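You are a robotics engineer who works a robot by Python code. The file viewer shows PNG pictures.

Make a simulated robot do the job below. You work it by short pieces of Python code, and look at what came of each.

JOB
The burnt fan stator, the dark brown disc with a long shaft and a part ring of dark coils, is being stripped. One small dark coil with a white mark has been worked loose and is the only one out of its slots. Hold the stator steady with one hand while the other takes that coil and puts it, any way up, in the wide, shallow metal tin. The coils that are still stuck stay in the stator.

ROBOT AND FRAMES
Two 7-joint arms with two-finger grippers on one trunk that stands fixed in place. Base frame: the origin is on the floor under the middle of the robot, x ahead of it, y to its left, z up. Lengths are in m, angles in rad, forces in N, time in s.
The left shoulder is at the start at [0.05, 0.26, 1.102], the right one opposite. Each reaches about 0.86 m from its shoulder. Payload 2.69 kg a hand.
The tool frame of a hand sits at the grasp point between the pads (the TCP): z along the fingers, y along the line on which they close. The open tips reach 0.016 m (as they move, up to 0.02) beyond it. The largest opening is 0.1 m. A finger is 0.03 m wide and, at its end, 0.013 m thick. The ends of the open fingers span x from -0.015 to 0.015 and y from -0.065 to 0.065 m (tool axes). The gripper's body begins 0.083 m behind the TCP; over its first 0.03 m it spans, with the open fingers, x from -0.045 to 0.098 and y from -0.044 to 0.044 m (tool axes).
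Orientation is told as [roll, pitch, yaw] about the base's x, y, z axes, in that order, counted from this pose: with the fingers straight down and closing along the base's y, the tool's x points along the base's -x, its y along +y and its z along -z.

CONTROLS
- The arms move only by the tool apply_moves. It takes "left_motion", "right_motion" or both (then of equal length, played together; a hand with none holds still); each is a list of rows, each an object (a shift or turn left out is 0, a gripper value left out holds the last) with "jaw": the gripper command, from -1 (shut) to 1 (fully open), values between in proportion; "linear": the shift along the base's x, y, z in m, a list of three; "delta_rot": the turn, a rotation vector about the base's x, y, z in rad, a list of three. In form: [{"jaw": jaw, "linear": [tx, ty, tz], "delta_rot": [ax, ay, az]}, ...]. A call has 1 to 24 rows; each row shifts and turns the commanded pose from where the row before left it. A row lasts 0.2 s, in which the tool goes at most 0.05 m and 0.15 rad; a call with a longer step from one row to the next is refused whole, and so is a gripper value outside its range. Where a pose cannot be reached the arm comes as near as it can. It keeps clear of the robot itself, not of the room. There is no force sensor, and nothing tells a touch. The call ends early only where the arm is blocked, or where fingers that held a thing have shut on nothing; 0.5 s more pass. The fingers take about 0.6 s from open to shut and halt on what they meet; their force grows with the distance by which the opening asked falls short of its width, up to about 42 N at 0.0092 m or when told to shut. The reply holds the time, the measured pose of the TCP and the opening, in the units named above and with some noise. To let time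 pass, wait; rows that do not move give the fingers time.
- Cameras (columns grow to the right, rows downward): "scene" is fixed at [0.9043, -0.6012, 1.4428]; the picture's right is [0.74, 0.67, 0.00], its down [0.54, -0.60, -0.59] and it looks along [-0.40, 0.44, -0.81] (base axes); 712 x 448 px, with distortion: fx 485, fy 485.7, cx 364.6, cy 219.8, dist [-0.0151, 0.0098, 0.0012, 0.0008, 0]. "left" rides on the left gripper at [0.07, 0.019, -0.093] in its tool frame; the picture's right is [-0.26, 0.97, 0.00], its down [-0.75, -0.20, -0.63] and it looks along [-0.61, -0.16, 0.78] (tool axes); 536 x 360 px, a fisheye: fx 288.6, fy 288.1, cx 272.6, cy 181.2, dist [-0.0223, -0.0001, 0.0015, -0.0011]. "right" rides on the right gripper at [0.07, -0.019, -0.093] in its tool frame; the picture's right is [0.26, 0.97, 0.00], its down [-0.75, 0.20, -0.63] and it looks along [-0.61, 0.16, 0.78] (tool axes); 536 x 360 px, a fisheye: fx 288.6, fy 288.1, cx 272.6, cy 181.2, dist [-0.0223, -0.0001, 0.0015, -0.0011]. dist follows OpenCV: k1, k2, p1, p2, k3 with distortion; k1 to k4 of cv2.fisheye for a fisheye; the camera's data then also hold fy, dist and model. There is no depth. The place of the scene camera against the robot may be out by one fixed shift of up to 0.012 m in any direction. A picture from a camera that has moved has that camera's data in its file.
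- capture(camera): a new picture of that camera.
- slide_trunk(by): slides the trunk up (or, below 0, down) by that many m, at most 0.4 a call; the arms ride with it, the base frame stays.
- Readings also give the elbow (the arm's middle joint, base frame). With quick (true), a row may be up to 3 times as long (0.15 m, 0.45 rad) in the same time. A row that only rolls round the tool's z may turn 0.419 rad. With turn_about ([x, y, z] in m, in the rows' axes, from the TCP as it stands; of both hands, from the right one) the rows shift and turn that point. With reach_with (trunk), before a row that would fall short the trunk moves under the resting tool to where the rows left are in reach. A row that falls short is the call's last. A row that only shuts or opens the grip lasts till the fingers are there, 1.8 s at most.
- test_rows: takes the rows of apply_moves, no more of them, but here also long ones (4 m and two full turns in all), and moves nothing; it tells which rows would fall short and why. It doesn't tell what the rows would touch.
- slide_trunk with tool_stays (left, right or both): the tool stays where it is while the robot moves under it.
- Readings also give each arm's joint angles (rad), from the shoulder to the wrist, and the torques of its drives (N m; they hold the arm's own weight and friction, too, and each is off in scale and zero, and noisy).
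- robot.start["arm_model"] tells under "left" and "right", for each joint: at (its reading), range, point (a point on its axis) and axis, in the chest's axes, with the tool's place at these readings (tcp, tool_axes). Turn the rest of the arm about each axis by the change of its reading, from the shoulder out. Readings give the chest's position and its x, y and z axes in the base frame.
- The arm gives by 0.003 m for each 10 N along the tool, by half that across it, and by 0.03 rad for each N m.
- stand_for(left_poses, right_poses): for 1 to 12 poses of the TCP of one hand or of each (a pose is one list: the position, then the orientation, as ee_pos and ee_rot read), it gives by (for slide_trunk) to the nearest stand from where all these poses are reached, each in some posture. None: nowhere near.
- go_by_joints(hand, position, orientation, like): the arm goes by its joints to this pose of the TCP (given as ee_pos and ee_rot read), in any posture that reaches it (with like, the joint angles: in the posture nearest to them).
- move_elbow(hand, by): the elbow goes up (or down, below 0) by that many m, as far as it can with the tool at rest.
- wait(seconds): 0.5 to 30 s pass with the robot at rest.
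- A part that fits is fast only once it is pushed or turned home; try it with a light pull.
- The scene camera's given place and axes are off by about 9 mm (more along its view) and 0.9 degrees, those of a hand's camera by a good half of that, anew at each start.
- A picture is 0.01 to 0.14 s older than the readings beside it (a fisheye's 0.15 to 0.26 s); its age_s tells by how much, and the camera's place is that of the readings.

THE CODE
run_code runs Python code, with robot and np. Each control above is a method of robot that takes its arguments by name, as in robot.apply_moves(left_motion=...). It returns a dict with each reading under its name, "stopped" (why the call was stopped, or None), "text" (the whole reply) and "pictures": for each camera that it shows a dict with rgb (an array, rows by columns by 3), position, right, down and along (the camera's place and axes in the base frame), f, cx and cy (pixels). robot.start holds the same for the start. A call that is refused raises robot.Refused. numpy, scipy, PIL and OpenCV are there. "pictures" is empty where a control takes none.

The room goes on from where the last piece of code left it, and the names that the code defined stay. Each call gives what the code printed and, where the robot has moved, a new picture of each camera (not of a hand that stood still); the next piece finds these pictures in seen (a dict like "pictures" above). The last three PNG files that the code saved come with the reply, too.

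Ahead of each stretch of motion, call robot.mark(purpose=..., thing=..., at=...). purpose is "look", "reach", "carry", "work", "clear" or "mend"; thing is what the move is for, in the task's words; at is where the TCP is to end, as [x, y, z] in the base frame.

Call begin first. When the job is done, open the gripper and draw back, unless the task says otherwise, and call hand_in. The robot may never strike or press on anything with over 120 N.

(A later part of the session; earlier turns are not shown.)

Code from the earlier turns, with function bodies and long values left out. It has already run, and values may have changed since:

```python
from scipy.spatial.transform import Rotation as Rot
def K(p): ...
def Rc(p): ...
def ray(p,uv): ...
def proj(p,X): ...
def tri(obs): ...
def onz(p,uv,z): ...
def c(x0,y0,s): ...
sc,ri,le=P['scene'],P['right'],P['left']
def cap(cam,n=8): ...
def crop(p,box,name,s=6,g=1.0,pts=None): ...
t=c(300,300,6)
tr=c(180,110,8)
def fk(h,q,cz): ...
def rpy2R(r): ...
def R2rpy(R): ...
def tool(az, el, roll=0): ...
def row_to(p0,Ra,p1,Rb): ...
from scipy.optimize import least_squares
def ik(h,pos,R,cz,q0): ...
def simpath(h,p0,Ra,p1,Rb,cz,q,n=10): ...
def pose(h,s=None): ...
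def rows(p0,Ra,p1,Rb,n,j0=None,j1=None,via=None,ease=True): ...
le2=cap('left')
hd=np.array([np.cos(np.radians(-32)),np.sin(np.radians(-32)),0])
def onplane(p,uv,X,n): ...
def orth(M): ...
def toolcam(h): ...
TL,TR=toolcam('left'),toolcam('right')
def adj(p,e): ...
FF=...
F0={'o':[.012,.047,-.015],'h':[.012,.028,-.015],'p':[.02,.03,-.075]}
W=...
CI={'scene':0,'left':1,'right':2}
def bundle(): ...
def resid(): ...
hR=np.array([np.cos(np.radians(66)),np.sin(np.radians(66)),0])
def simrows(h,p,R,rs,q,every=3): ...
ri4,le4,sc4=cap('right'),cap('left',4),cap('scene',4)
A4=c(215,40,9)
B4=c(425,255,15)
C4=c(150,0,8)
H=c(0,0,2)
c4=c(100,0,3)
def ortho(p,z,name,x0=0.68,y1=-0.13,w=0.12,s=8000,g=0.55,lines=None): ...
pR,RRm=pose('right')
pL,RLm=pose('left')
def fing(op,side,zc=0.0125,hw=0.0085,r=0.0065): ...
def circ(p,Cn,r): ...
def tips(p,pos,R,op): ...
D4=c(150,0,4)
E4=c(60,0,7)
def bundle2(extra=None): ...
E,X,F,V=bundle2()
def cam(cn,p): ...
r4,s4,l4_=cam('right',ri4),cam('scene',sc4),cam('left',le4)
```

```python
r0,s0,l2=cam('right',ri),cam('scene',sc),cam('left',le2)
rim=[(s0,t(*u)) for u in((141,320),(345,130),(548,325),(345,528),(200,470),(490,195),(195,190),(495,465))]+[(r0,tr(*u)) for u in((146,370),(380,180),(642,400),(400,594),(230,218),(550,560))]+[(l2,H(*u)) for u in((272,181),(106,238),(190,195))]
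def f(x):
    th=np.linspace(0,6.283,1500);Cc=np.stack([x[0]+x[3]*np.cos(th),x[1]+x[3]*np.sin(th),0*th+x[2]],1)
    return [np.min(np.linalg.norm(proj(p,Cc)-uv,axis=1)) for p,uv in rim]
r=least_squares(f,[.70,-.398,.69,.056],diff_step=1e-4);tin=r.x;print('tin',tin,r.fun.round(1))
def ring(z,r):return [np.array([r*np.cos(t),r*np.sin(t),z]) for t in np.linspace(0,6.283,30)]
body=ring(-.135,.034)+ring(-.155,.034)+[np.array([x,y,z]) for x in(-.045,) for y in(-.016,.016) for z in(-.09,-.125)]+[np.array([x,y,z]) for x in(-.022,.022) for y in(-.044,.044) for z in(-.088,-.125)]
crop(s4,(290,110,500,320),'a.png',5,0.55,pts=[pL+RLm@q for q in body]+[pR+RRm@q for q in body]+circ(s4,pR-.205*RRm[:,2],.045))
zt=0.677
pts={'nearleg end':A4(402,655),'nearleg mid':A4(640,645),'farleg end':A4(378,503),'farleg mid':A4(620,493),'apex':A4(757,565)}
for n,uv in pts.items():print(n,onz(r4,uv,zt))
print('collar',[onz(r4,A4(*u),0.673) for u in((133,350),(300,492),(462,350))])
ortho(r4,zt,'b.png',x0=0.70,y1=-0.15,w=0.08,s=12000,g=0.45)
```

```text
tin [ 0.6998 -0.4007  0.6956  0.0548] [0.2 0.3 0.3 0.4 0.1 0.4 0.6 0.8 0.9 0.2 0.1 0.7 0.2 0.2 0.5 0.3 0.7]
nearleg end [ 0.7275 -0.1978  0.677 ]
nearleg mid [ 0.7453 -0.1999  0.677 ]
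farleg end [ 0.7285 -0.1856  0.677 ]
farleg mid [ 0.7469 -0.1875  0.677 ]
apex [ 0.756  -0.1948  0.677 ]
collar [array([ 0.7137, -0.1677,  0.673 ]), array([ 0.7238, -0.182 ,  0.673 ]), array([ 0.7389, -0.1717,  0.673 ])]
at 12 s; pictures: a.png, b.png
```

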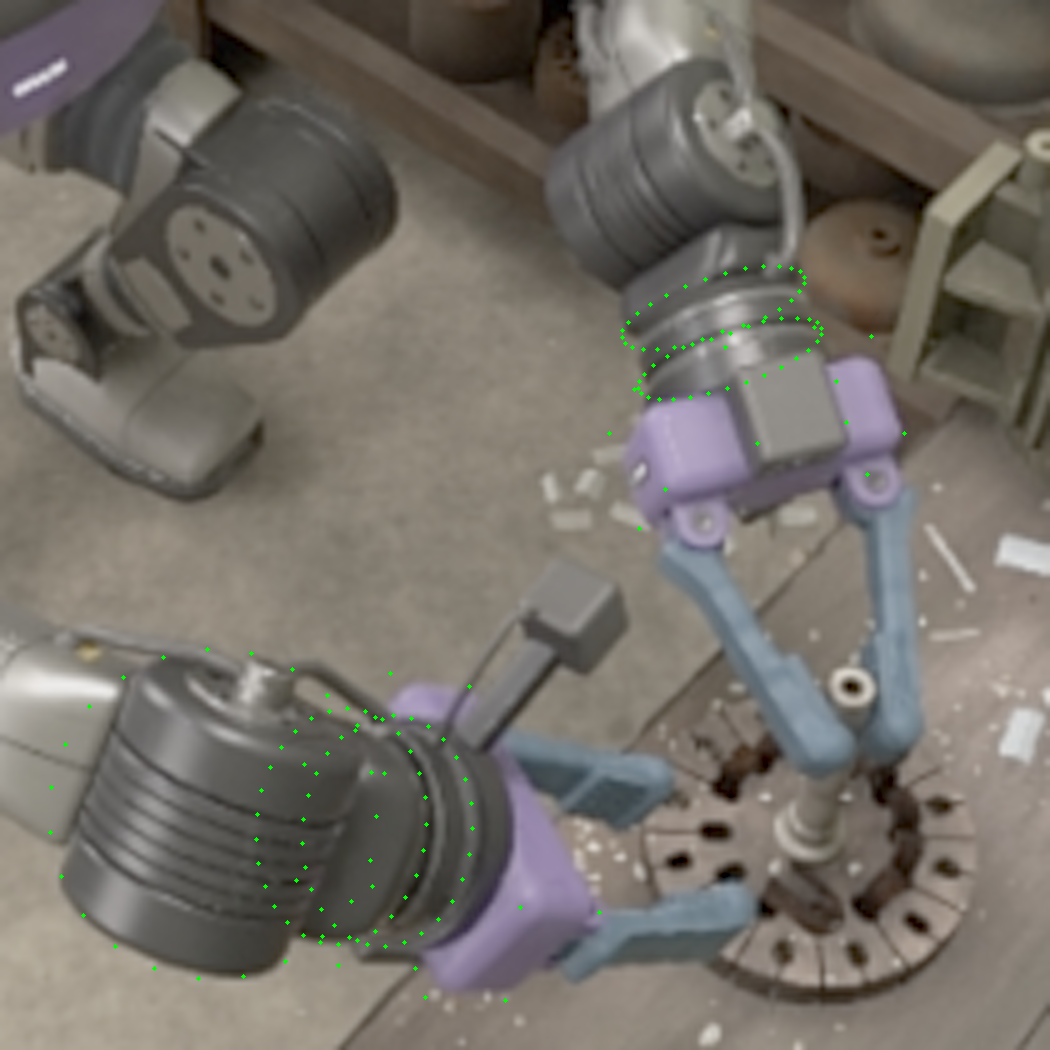

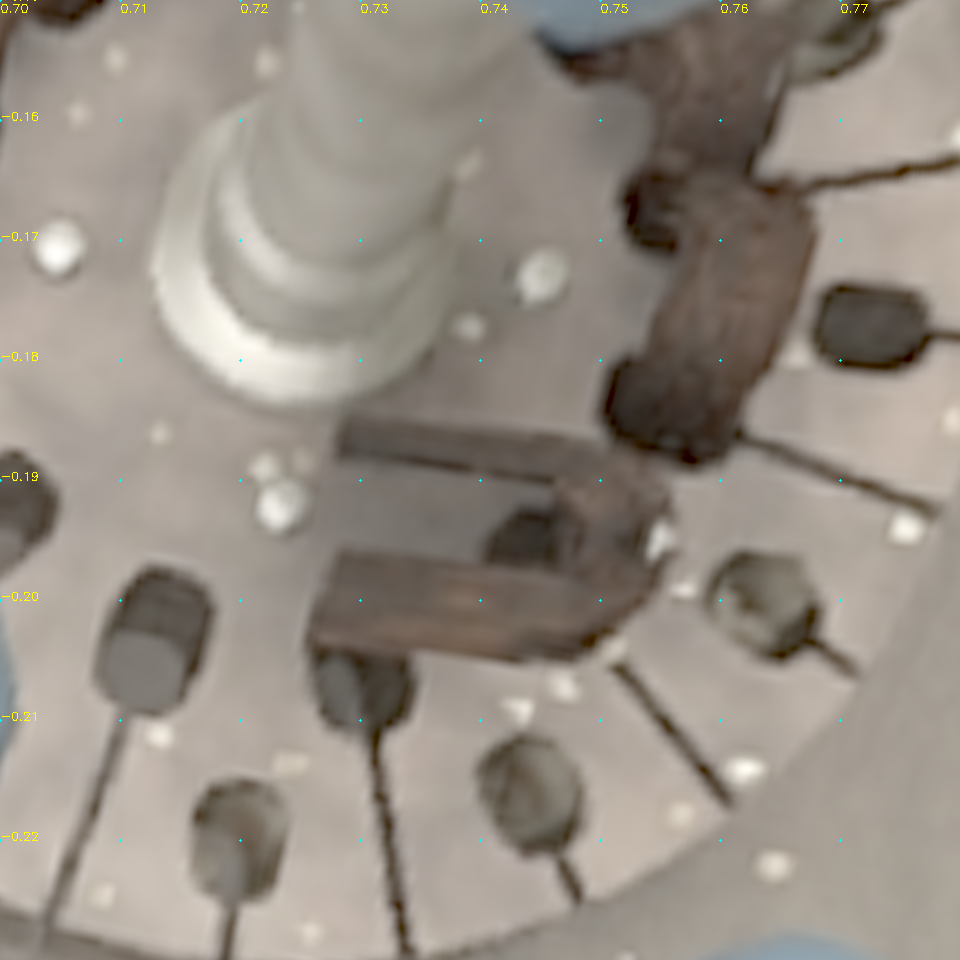

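```python
LOW=np.array([-0.0085,0,0.0125])
Rk=tool(66,35,180)
print(Rk@LOW)
mid=np.array([0.7405,-0.1926,0.684])
tk=mid-Rk@LOW
over=tk+[0,0,0.008]
rr=rows(pR,RRm,over,Rk,8,via=[over-0.02*hR+[0,0,0.012]])
for r_,j in zip(rr,[-.5,-.75,-.95,-1]):r_['jaw']=j
tx=robot.test_rows(right_motion=rr+[{'linear':[0,0,-.012]}])['text'];print(tk,tx)
if tx.startswith('every'):
    robot.mark(purpose='mend',thing='loose coil',at=[float(x) for x in tk])
    st=robot.apply_moves(right_motion=rr);print(st['text'])
    ri5,le5,sc5=cap('right',5),cap('left',5),cap('scene',3)
    pR,RRm=pose('right');pL,RLm=pose('left')
    r5,l5=cam('right',ri5),cam('left',le5)
    ref=[X[n] for n in('e1','e2','e3','e4','e5','e6','riv1','riv2','riv3','no2','no3')]
    crop(r5,(130,60,400,300),'a.png',4,0.55,pts=tips(r5,pR,RRm,st['right_opening'])+ref)
    crop(l5,(90,0,270,130),'b.png',6,0.5,pts=tips(l5,pR,RRm,st['right_opening'])+ref)
```

```text
[ 0.0022  0.0049 -0.0141]
[ 0.7383 -0.1975  0.6981] every row is in reach
time: 13.9
left_ee_pos: [0.7284, -0.1698, 0.7529]
left_ee_rot: [-0.014, -1.219, -0.548]
left_opening: 0.0088
left_joint angles: [1.278, -0.202, -1.442, 0.716, 0.342, -0.426, 0.983]
left_joint torques: [20.91, -2.54, 3.65, 2.22, -0.15, -0.09, 0.08]
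left_elbow: [0.3536, 0.1751, 0.8634]
right_ee_pos: [0.7382, -0.1959, 0.7053]
right_ee_rot: [-0.009, 0.959, -2.001]
right_opening: 0.0
right_joint angles: [1.244, 0.361, -1.058, 0.508, -1.131, 1.11, -1.33]
right_joint torques: [28.61, 2.28, 3.76, 4.12, 1.09, -0.3, 0.06]
right_elbow: [0.352, -0.3601, 0.8608]
right joints allow a turn about the tool's z of: [4.363, -1.571]
trunk travel left (down, up): [-0.01, 0.312]
chest position: [0.0008, 0.0005, 0.9517]
chest axes: [[1.0, 0.0, -0.0002], [0.0, 1.0, 0.0001], [0.0002, -0.0001, 1.0]]
at 14 s; pictures: scene, right, a.png, b.png
```

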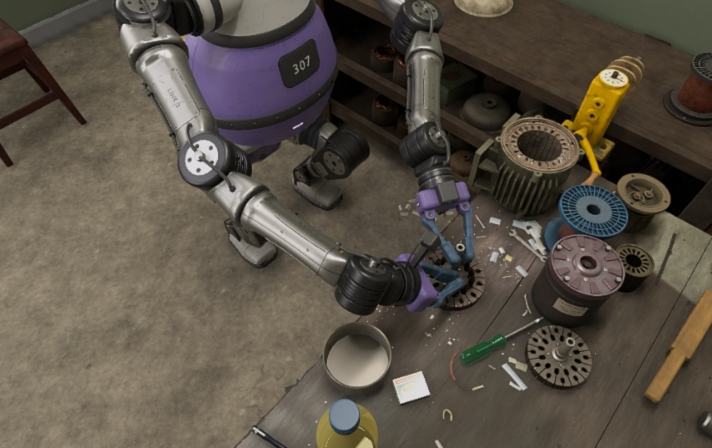

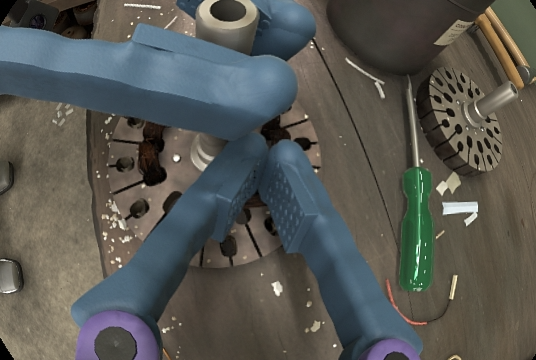

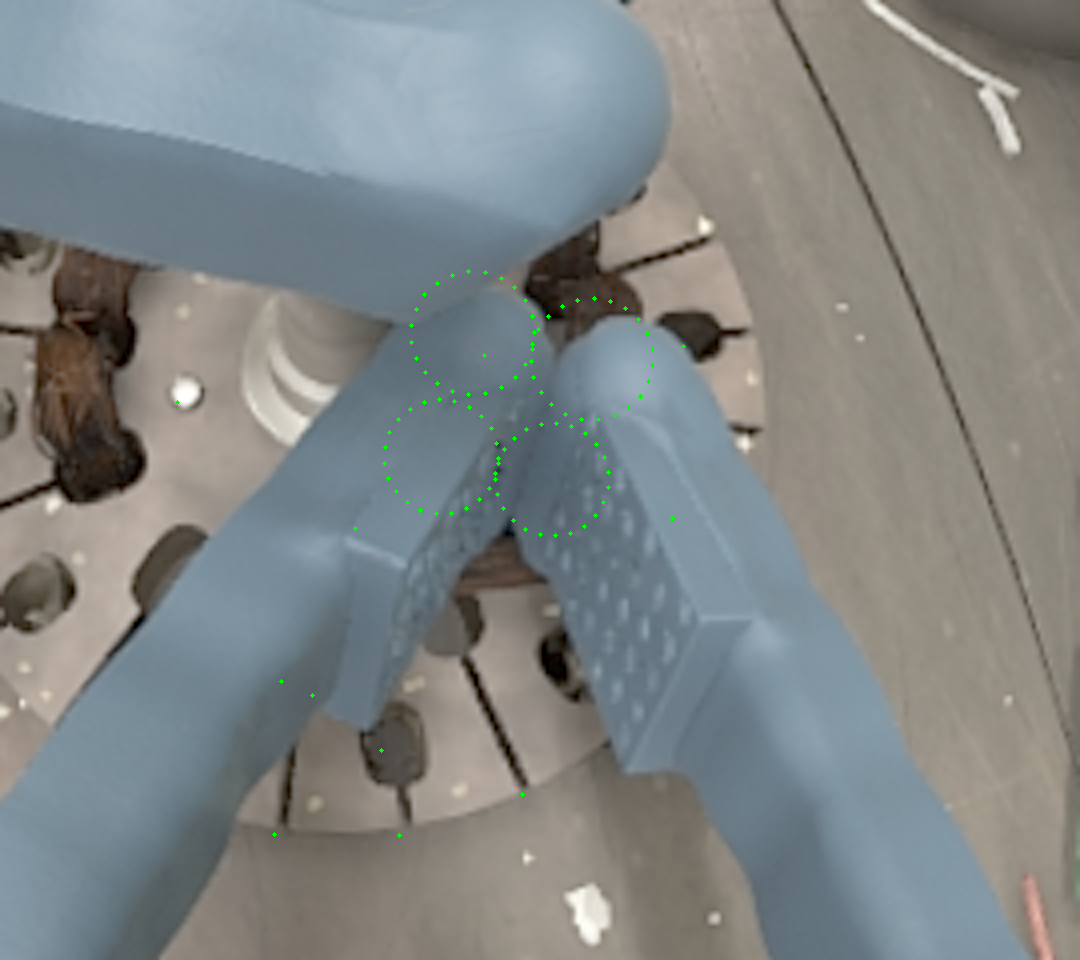

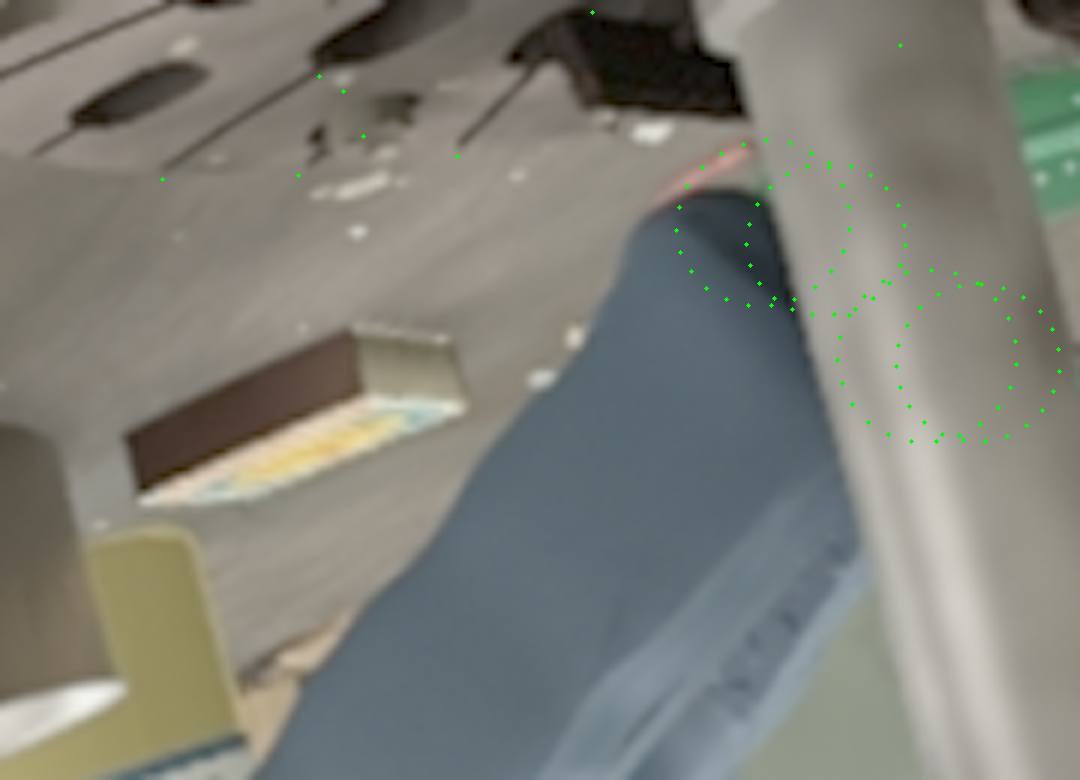

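```python
A5=c(130,60,4);B5=c(90,0,6)
def refine(p,obs):
    f=lambda e:np.r_[np.ravel([proj(adj(p,e),Q)[0]-uv for Q,uv in obs])/.7,e/np.array([.0015]*3+[.004]*3)]
    r=least_squares(f,np.zeros(6),x_scale=.001);print('refine',r.x,abs(r.fun).max().round(1));return adj(p,r.x)
r5=refine(cam('right',ri5),[(X['e1'],A5(285,826)),(X['e2'],A5(408,824)),(X['e3'],A5(527,787)),(X['e6'],A5(393,743)),(X['riv3'],A5(185,392)),(X['chip'],A5(590,912)),(X['no3'],A5(688,336))])
l5=dict(l4_);l5['fl']=le5['fl'];l5['rgb']=le5['rgb']
Q,e=tri([(r5,A5(450,482)),(l5,B5(728,277))]);print(Q,e,RRm.T@(Q-pR))
print('lowest',onplane(l5,B5(728,189),Q,hd))
print('coil top',onplane(l5,B5(600,103),np.array([.7275,-.1978,0]),hd),onplane(l5,B5(735,113),np.array([.7275,-.1978,0]),np.array([.105,.995,0])),onplane(l5,B5(575,15),np.array([.7275,-.1978,0]),hd))
print('near leg outer foot',onz(r5,A5(500,588),.669))
```

```text
refine [-0.001   0.0011  0.     -0.0006 -0.0012  0.0027] 1.8
[ 0.7329 -0.193   0.695 ] [array([ 0.5, -0.7]), array([-0.8, -0. ])] [-0.0082 -0.006   0.0063]
lowest [ 0.734  -0.1913  0.6883]
coil top [ 0.7282 -0.1967  0.6783] [ 0.7449 -0.1996  0.678 ] [ 0.728  -0.197   0.6701]
near leg outer foot [ 0.7399 -0.2025  0.669 ]
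at 14 s; pictures: none, as the robot has not moved
```

```python
tk=pR+np.array([0.002,0.0038,-0.0125])
robot.mark(purpose='mend',thing='loose coil',at=[float(x) for x in tk])
st=robot.apply_moves(right_motion=rows(pR,RRm,tk,RRm,4,via=[pR+[0.002,0.0038,-0.004]]));print(tk,st['text'])
def look(n=4):
    global pR,RRm,rr_,ll_,ss_
    rr_,le_,ss_=cap('right',n),cap('left',n),cap('scene',2)
    rr_=adj(rr_,E['right']);ss_=adj(ss_,E['scene'])
    ll_=dict(l4_);ll_['fl']=le_['fl'];ll_['rgb']=le_['rgb']
    pR,RRm=pose('right')
    ref=[X[n] for n in('e1','e2','e3','e4','e5','e6','riv1','riv2','riv3','no2','no3')]
    crop(rr_,(130,60,400,300),'a.png',4,0.55,pts=ref)
    crop(ll_,(90,0,270,130),'b.png',6,0.45,pts=ref)
look()
```

```text
[ 0.7402 -0.1921  0.6928] time: 15.0
left_ee_pos: [0.7284, -0.1698, 0.7529]
left_ee_rot: [-0.014, -1.219, -0.548]
left_opening: 0.0088
left_joint angles: [1.278, -0.202, -1.442, 0.714, 0.342, -0.426, 0.983]
left_joint torques: [21.77, -2.69, 3.67, 2.76, -0.18, -0.07, 0.04]
left_elbow: [0.3536, 0.1751, 0.8634]
right_ee_pos: [0.7395, -0.1932, 0.6957]
right_ee_rot: [-0.009, 0.962, -2.002]
right_opening: 0.0
right_joint angles: [1.243, 0.326, -1.051, 0.445, -1.124, 1.11, -1.37]
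right_joint torques: [25.02, 1.81, 3.12, 3.18, 0.55, -0.22, -0.03]
right_elbow: [0.3536, -0.3484, 0.8576]
right joints allow a turn about the tool's z of: [4.363, -1.571]
trunk travel left (down, up): [-0.01, 0.312]
chest position: [0.0006, 0.0005, 0.9518]
chest axes: [[1.0, 0.0, 0.0001], [0.0, 1.0, 0.0], [-0.0001, 0.0, 1.0]]
at 15 s; pictures: scene, right, a.png, b.png
```

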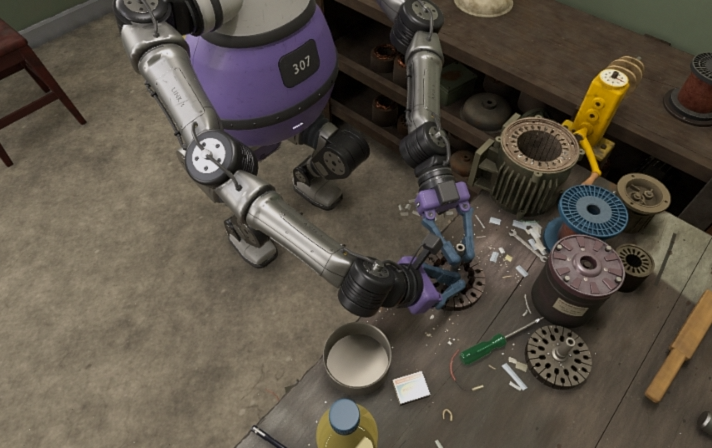

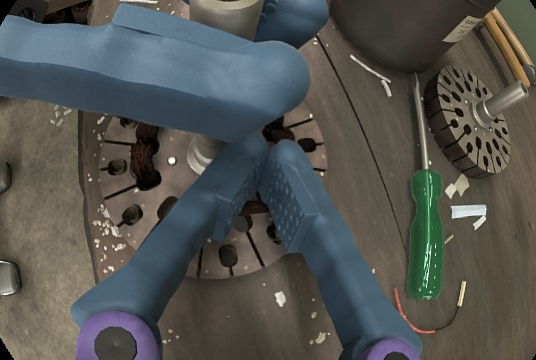

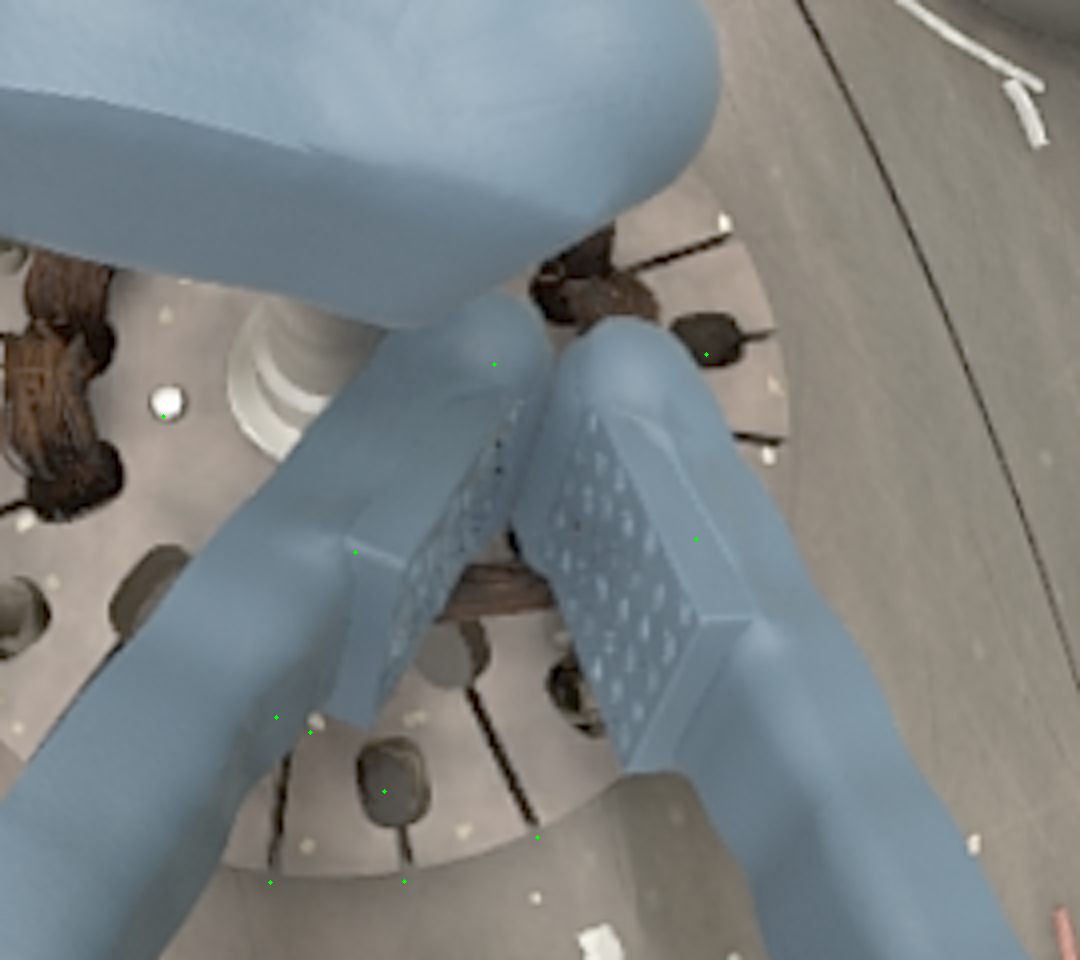

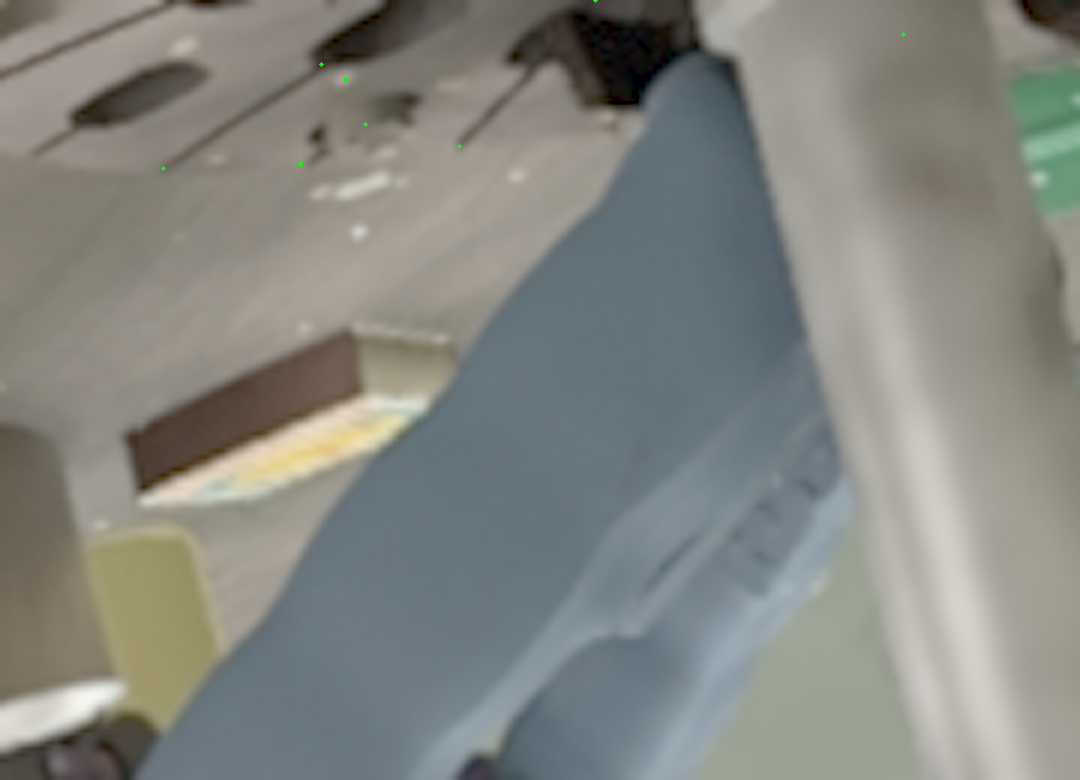

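```python
LOWc=np.array([-0.0082,0,0.0063])
m0=pR+RRm@LOWc;m1=m0+[-0.004,-0.013,0]
Rn=Rot.from_euler('z',-12,degrees=True).as_matrix()@RRm
robot.mark(purpose='mend',thing='loose coil',at=[float(x) for x in m1-Rn@LOWc])
st=robot.apply_moves(right_motion=rows(m0,RRm,m1,Rn,7,via=[m0+[0,-0.008,0]]),turn_about=[float(x) for x in RRm@LOWc]);print(m1-Rn@LOWc,st['text'])
look()
crop(ss_,(410,240,500,320),'c.png',10,0.55)
```

```text
[ 0.7354 -0.2062  0.6957] time: 16.7
left_ee_pos: [0.7284, -0.1698, 0.7529]
left_ee_rot: [-0.016, -1.221, -0.548]
left_opening: 0.0088
left_joint angles: [1.278, -0.202, -1.442, 0.714, 0.342, -0.426, 0.983]
left_joint torques: [21.37, -2.55, 3.22, 3.25, -0.02, -0.01, 0.09]
left_elbow: [0.3536, 0.1751, 0.8634]
right_ee_pos: [0.7363, -0.2049, 0.6947]
right_ee_rot: [-0.005, 0.965, -2.201]
right_opening: 0.0
right_joint angles: [1.157, 0.515, -1.114, 0.846, -1.222, 0.833, -1.012]
right_joint torques: [23.26, 3.05, 4.27, 2.94, 0.26, -0.36, 0.0]
right_elbow: [0.3282, -0.4071, 0.8411]
right joints allow a turn about the tool's z of: [4.189, -1.92]
trunk travel left (down, up): [-0.01, 0.312]
chest position: [0.0006, 0.0004, 0.9517]
chest axes: [[1.0, 0.0, 0.0002], [0.0, 1.0, 0.0002], [-0.0002, -0.0002, 1.0]]
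at 17 s; pictures: scene, right, a.png, b.png, c.png
```

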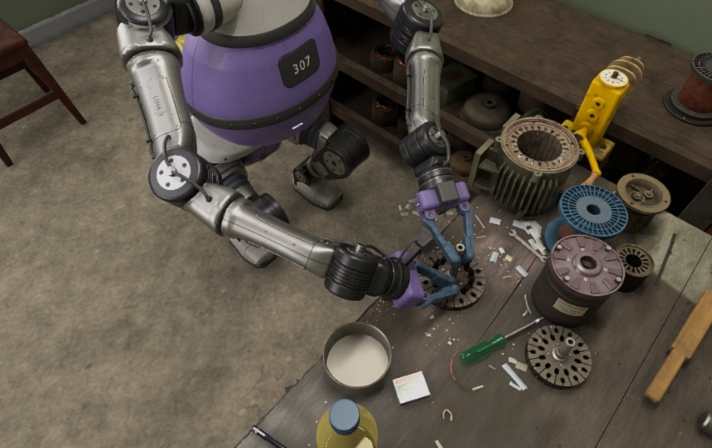

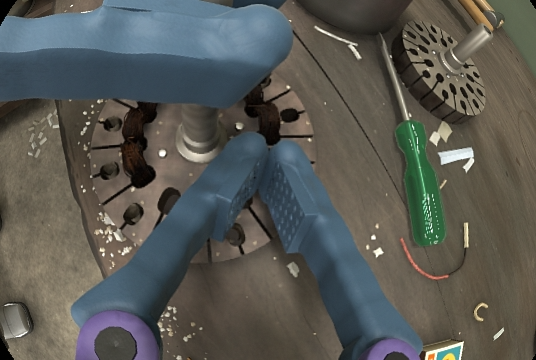

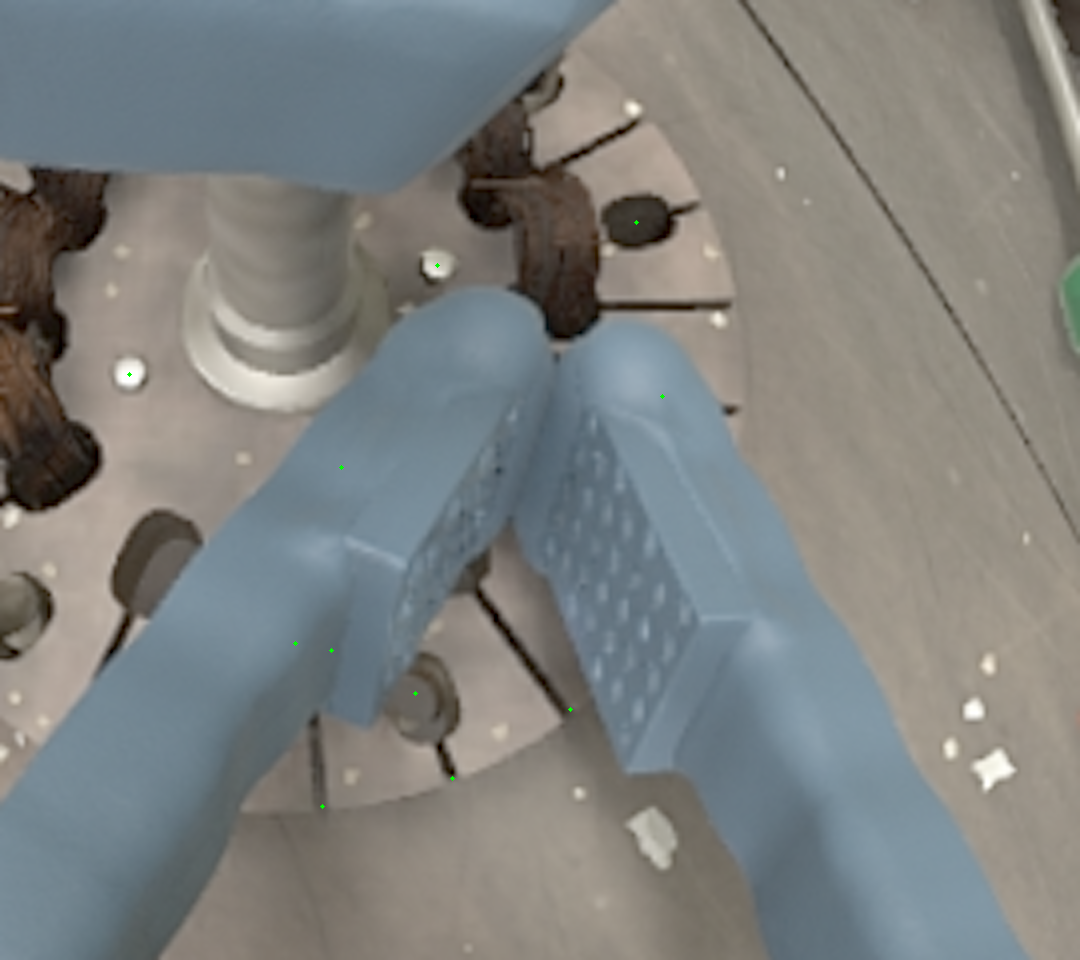

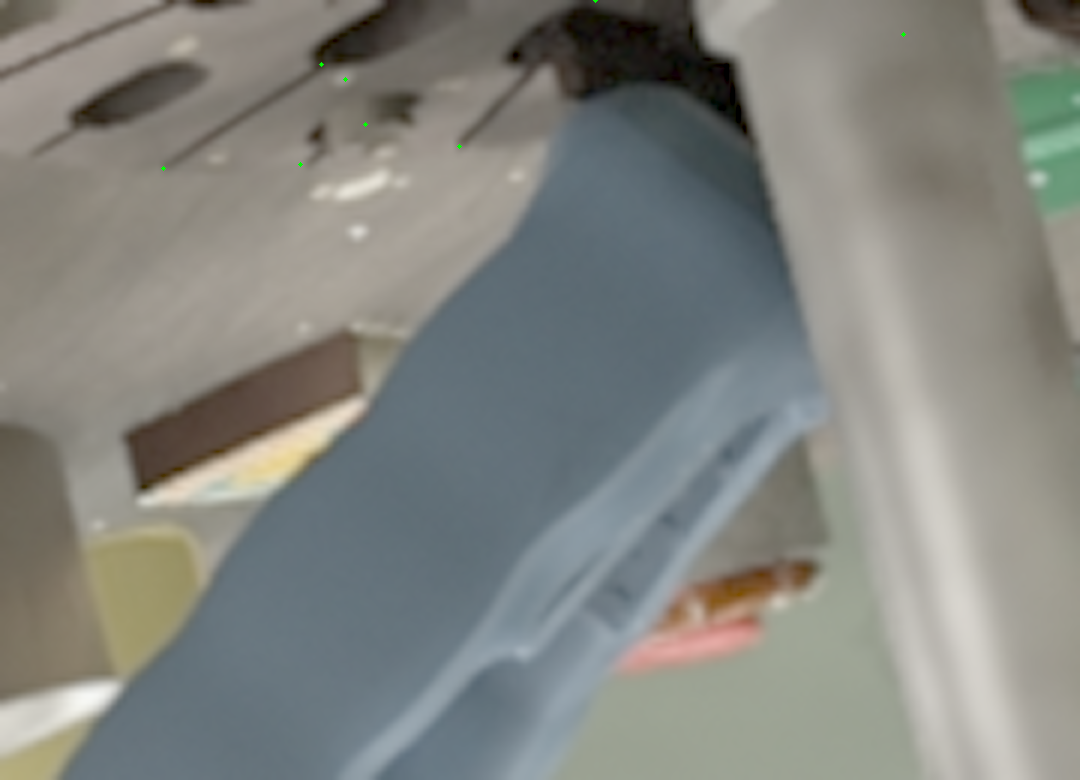

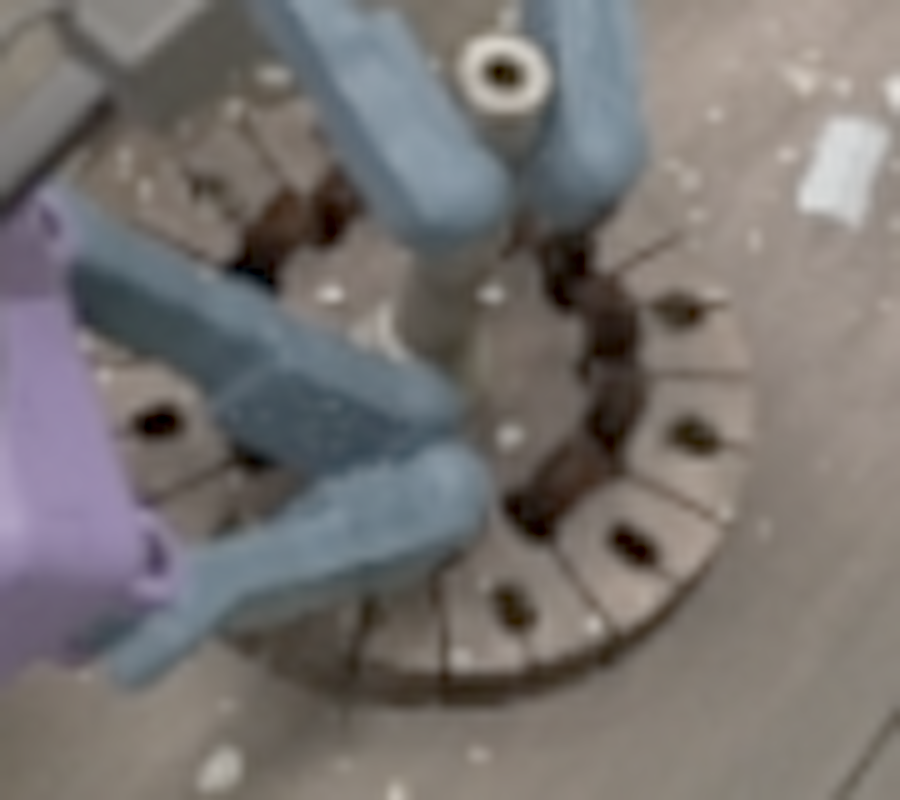

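```python
m0=pR+RRm@LOWc;m1=m0+[0.0,-0.001,0.008]
Rn=tool(67,33,180)
robot.mark(purpose='mend',thing='loose coil',at=[float(x) for x in m1-Rn@LOWc])
rr=[{'linear':[0,0,.006]}]+rows(m0+[0,0,.006],RRm,m1,Rn,4,-1,-0.24)
st=robot.apply_moves(right_motion=rr,turn_about=[float(x) for x in RRm@LOWc]);print(m1-Rn@LOWc,st['text'])
look()
ortho(rr_,0.678,'c.png',x0=0.70,y1=-0.15,w=0.08,s=12000,g=0.45)
```

```text
[ 0.7363 -0.2062  0.7027] time: 18.2
left_ee_pos: [0.7284, -0.1698, 0.7529]
left_ee_rot: [-0.014, -1.219, -0.548]
left_opening: 0.0088
left_joint angles: [1.278, -0.202, -1.442, 0.716, 0.342, -0.426, 0.983]
left_joint torques: [21.6, -2.36, 3.01, 2.61, -0.01, -0.06, 0.09]
left_elbow: [0.3536, 0.1751, 0.8634]
right_ee_pos: [0.7361, -0.2068, 0.7025]
right_ee_rot: [0.002, 0.992, -1.972]
right_opening: 0.0378
right_joint angles: [1.234, 0.363, -1.028, 0.468, -1.103, 1.14, -1.405]
right_joint torques: [28.4, 2.81, 3.23, 4.28, 1.03, -0.34, 0.03]
right_elbow: [0.3513, -0.3621, 0.8574]
right joints allow a turn about the tool's z of: [4.538, -1.571]
trunk travel left (down, up): [-0.01, 0.312]
chest position: [0.0008, 0.0004, 0.9517]
chest axes: [[1.0, 0.0, -0.0002], [0.0, 1.0, 0.0002], [0.0002, -0.0002, 1.0]]
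at 18 s; pictures: scene, right, a.png, b.png, c.png
```

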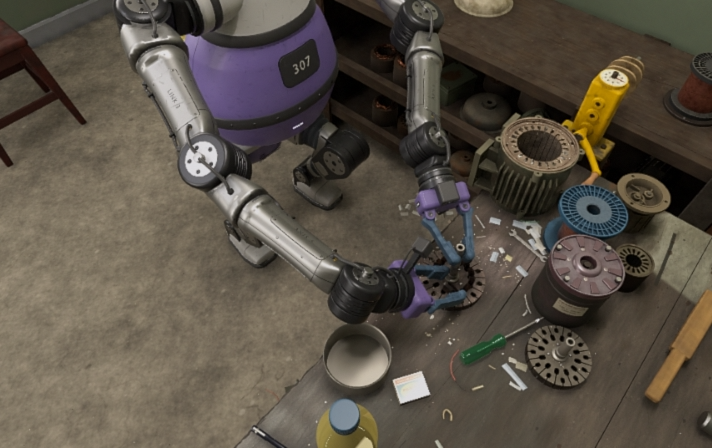

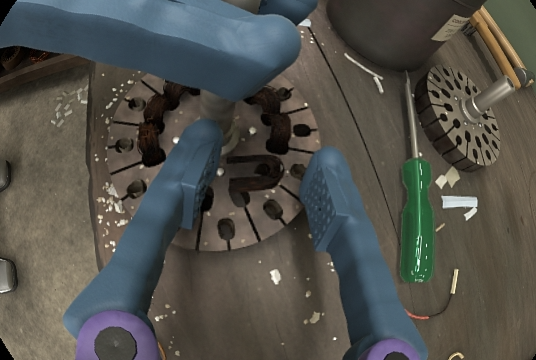

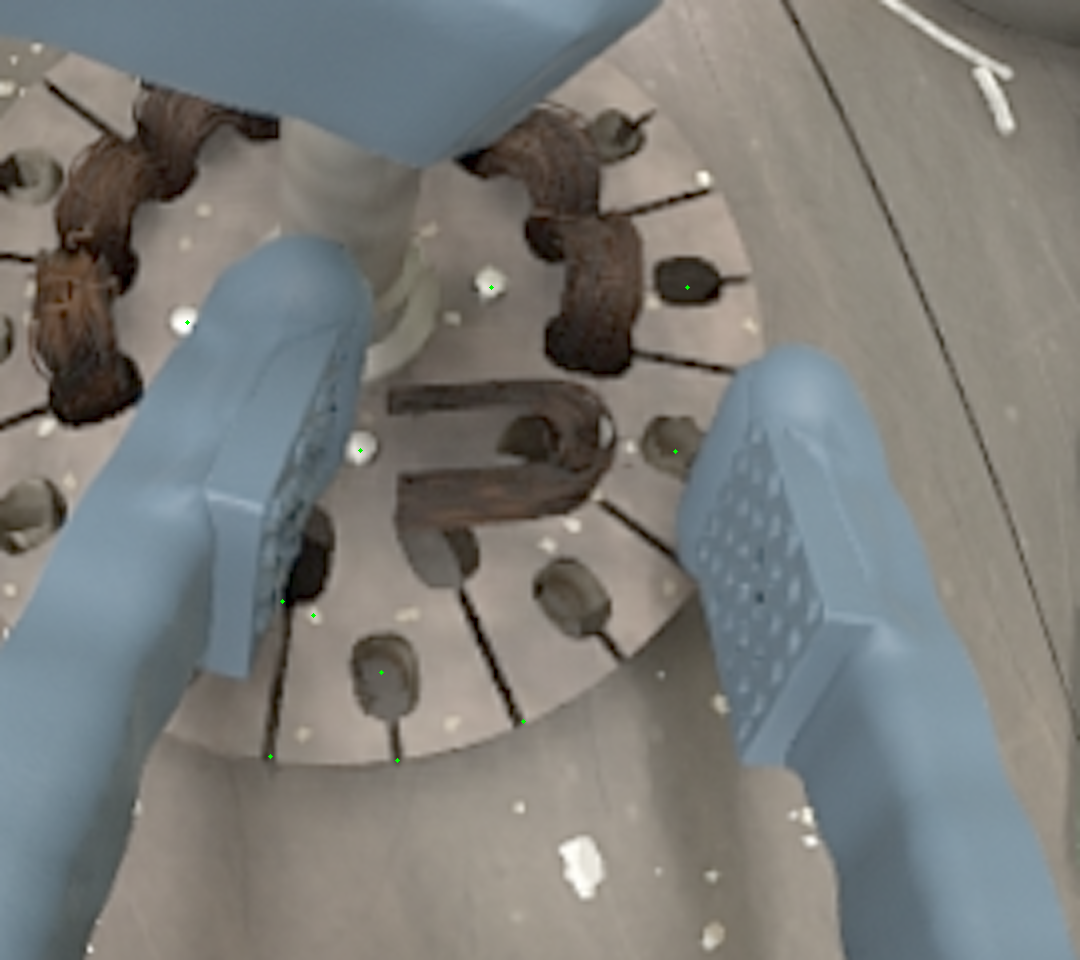

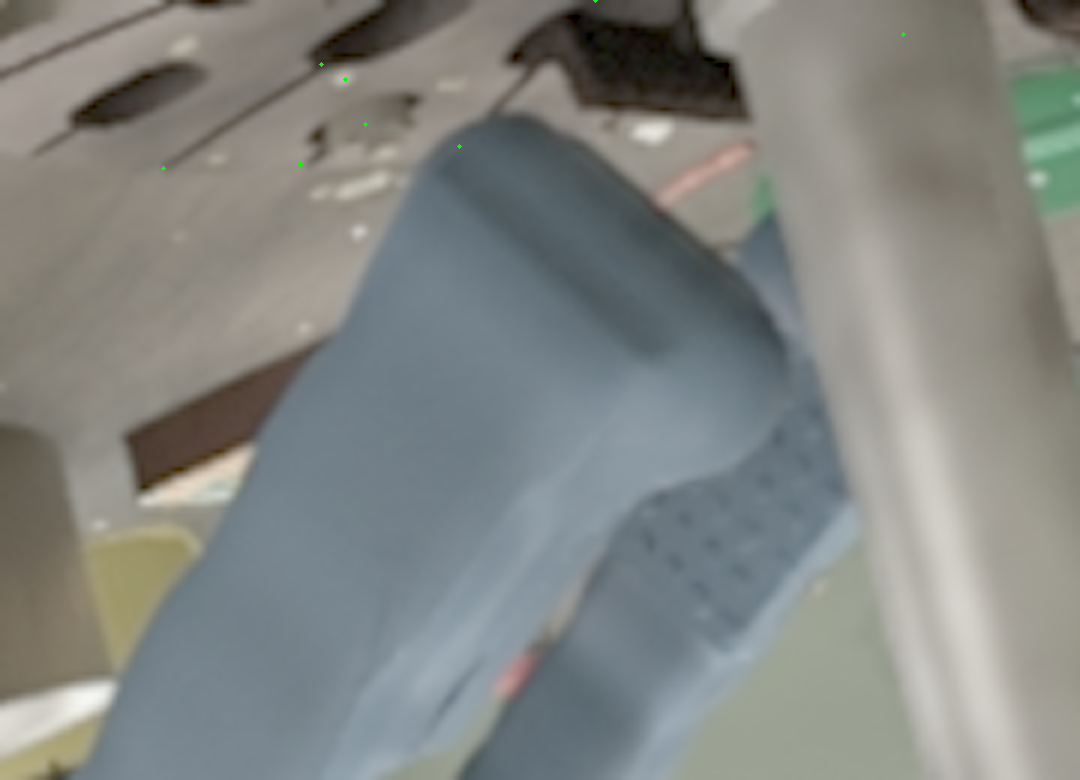

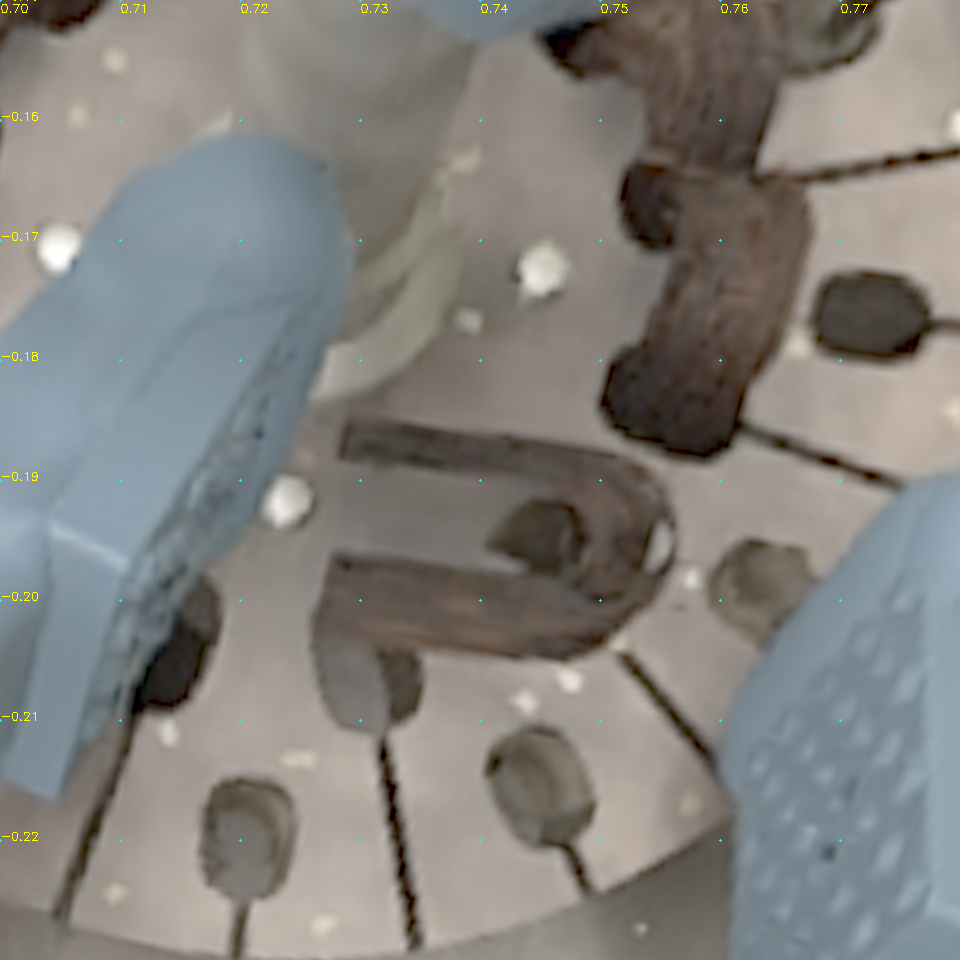

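```python
NS=np.array([-0.0082,-0.0255,0.0095])
n0=pR+RRm@NS;print('near sphere',n0,'lowest seen',onplane(ll_,B5(505,113),n0,hd),'upper front',onplane(ll_,B5(788,375),n0+[.003,.008,0],hd))
Rp=tool(46,35,180)
n1=np.array([0.7705,-0.1930,0.6775])
rr=rows(n0,RRm,n1,Rp,9,via=[[0.72,-0.204,0.695],[0.772,-0.200,0.698],[0.772,-0.193,0.695]])
ta=[float(x) for x in RRm@NS]
tx=robot.test_rows(right_motion=rr,turn_about=ta)['text'];print(n1-Rp@NS,tx)
print(n0+np.cumsum([r_['linear'] for r_ in rr],0))
if tx.startswith('every'):
    robot.mark(purpose='mend',thing='loose coil',at=[float(x) for x in n1-Rp@NS])
    st=robot.apply_moves(right_motion=rr,turn_about=ta);print(st['text'])
    look();print(pR+RRm@NS)
    crop(rr_,(50,40,320,280),'a.png',4,0.55,pts=[X[n] for n in('e1','e2','e3','riv1','riv2','riv3','no3')])
    crop(ss_,(410,240,510,330),'c.png',10,0.55)
```

```text
near sphere [ 0.714  -0.1936  0.6904] lowest seen [ 0.7152 -0.1916  0.6811] upper front [ 0.722  -0.1777  0.7066]
[ 0.7867 -0.2129  0.6897] every row is in reach
[[ 0.7164 -0.1958  0.6915]
 [ 0.7234 -0.1982  0.693 ]
 [ 0.7352 -0.1995  0.6944]
 [ 0.749  -0.1991  0.695 ]
 [ 0.7607 -0.1975  0.694 ]
 [ 0.7678 -0.1955  0.6911]
 [ 0.7705 -0.1939  0.6866]
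 [ 0.7708 -0.1931  0.6815]
 [ 0.7705 -0.193   0.6775]]
time: 20.3
left_ee_pos: [0.7284, -0.1698, 0.7529]
left_ee_rot: [-0.016, -1.219, -0.548]
left_opening: 0.0082
left_joint angles: [1.274, -0.204, -1.44, 0.71, 0.339, -0.422, 0.984]
left_joint torques: [21.67, -2.42, 3.52, 2.8, -0.15, -0.27, 0.14]
left_elbow: [0.3552, 0.1729, 0.863]
right_ee_pos: [0.7865, -0.2126, 0.6906]
right_ee_rot: [-0.003, 0.961, -2.344]
right_opening: 0.0378
right_joint angles: [1.234, 0.332, -1.107, 0.487, -1.208, 0.799, -1.08]
right_joint torques: [27.9, 2.23, 3.64, 2.95, 0.66, -0.34, -0.03]
right_elbow: [0.3507, -0.3507, 0.8544]
right joints allow a turn about the tool's z of: [4.189, -1.92]
trunk travel left (down, up): [-0.01, 0.312]
chest position: [0.0001, 0.0002, 0.9526]
chest axes: [[1.0, 0.0, -0.0001], [0.0, 1.0, -0.0001], [0.0001, 0.0001, 1.0]]
[ 0.7703 -0.1926  0.6785]
at 20 s; pictures: scene, right, b.png, a.png, c.png
```

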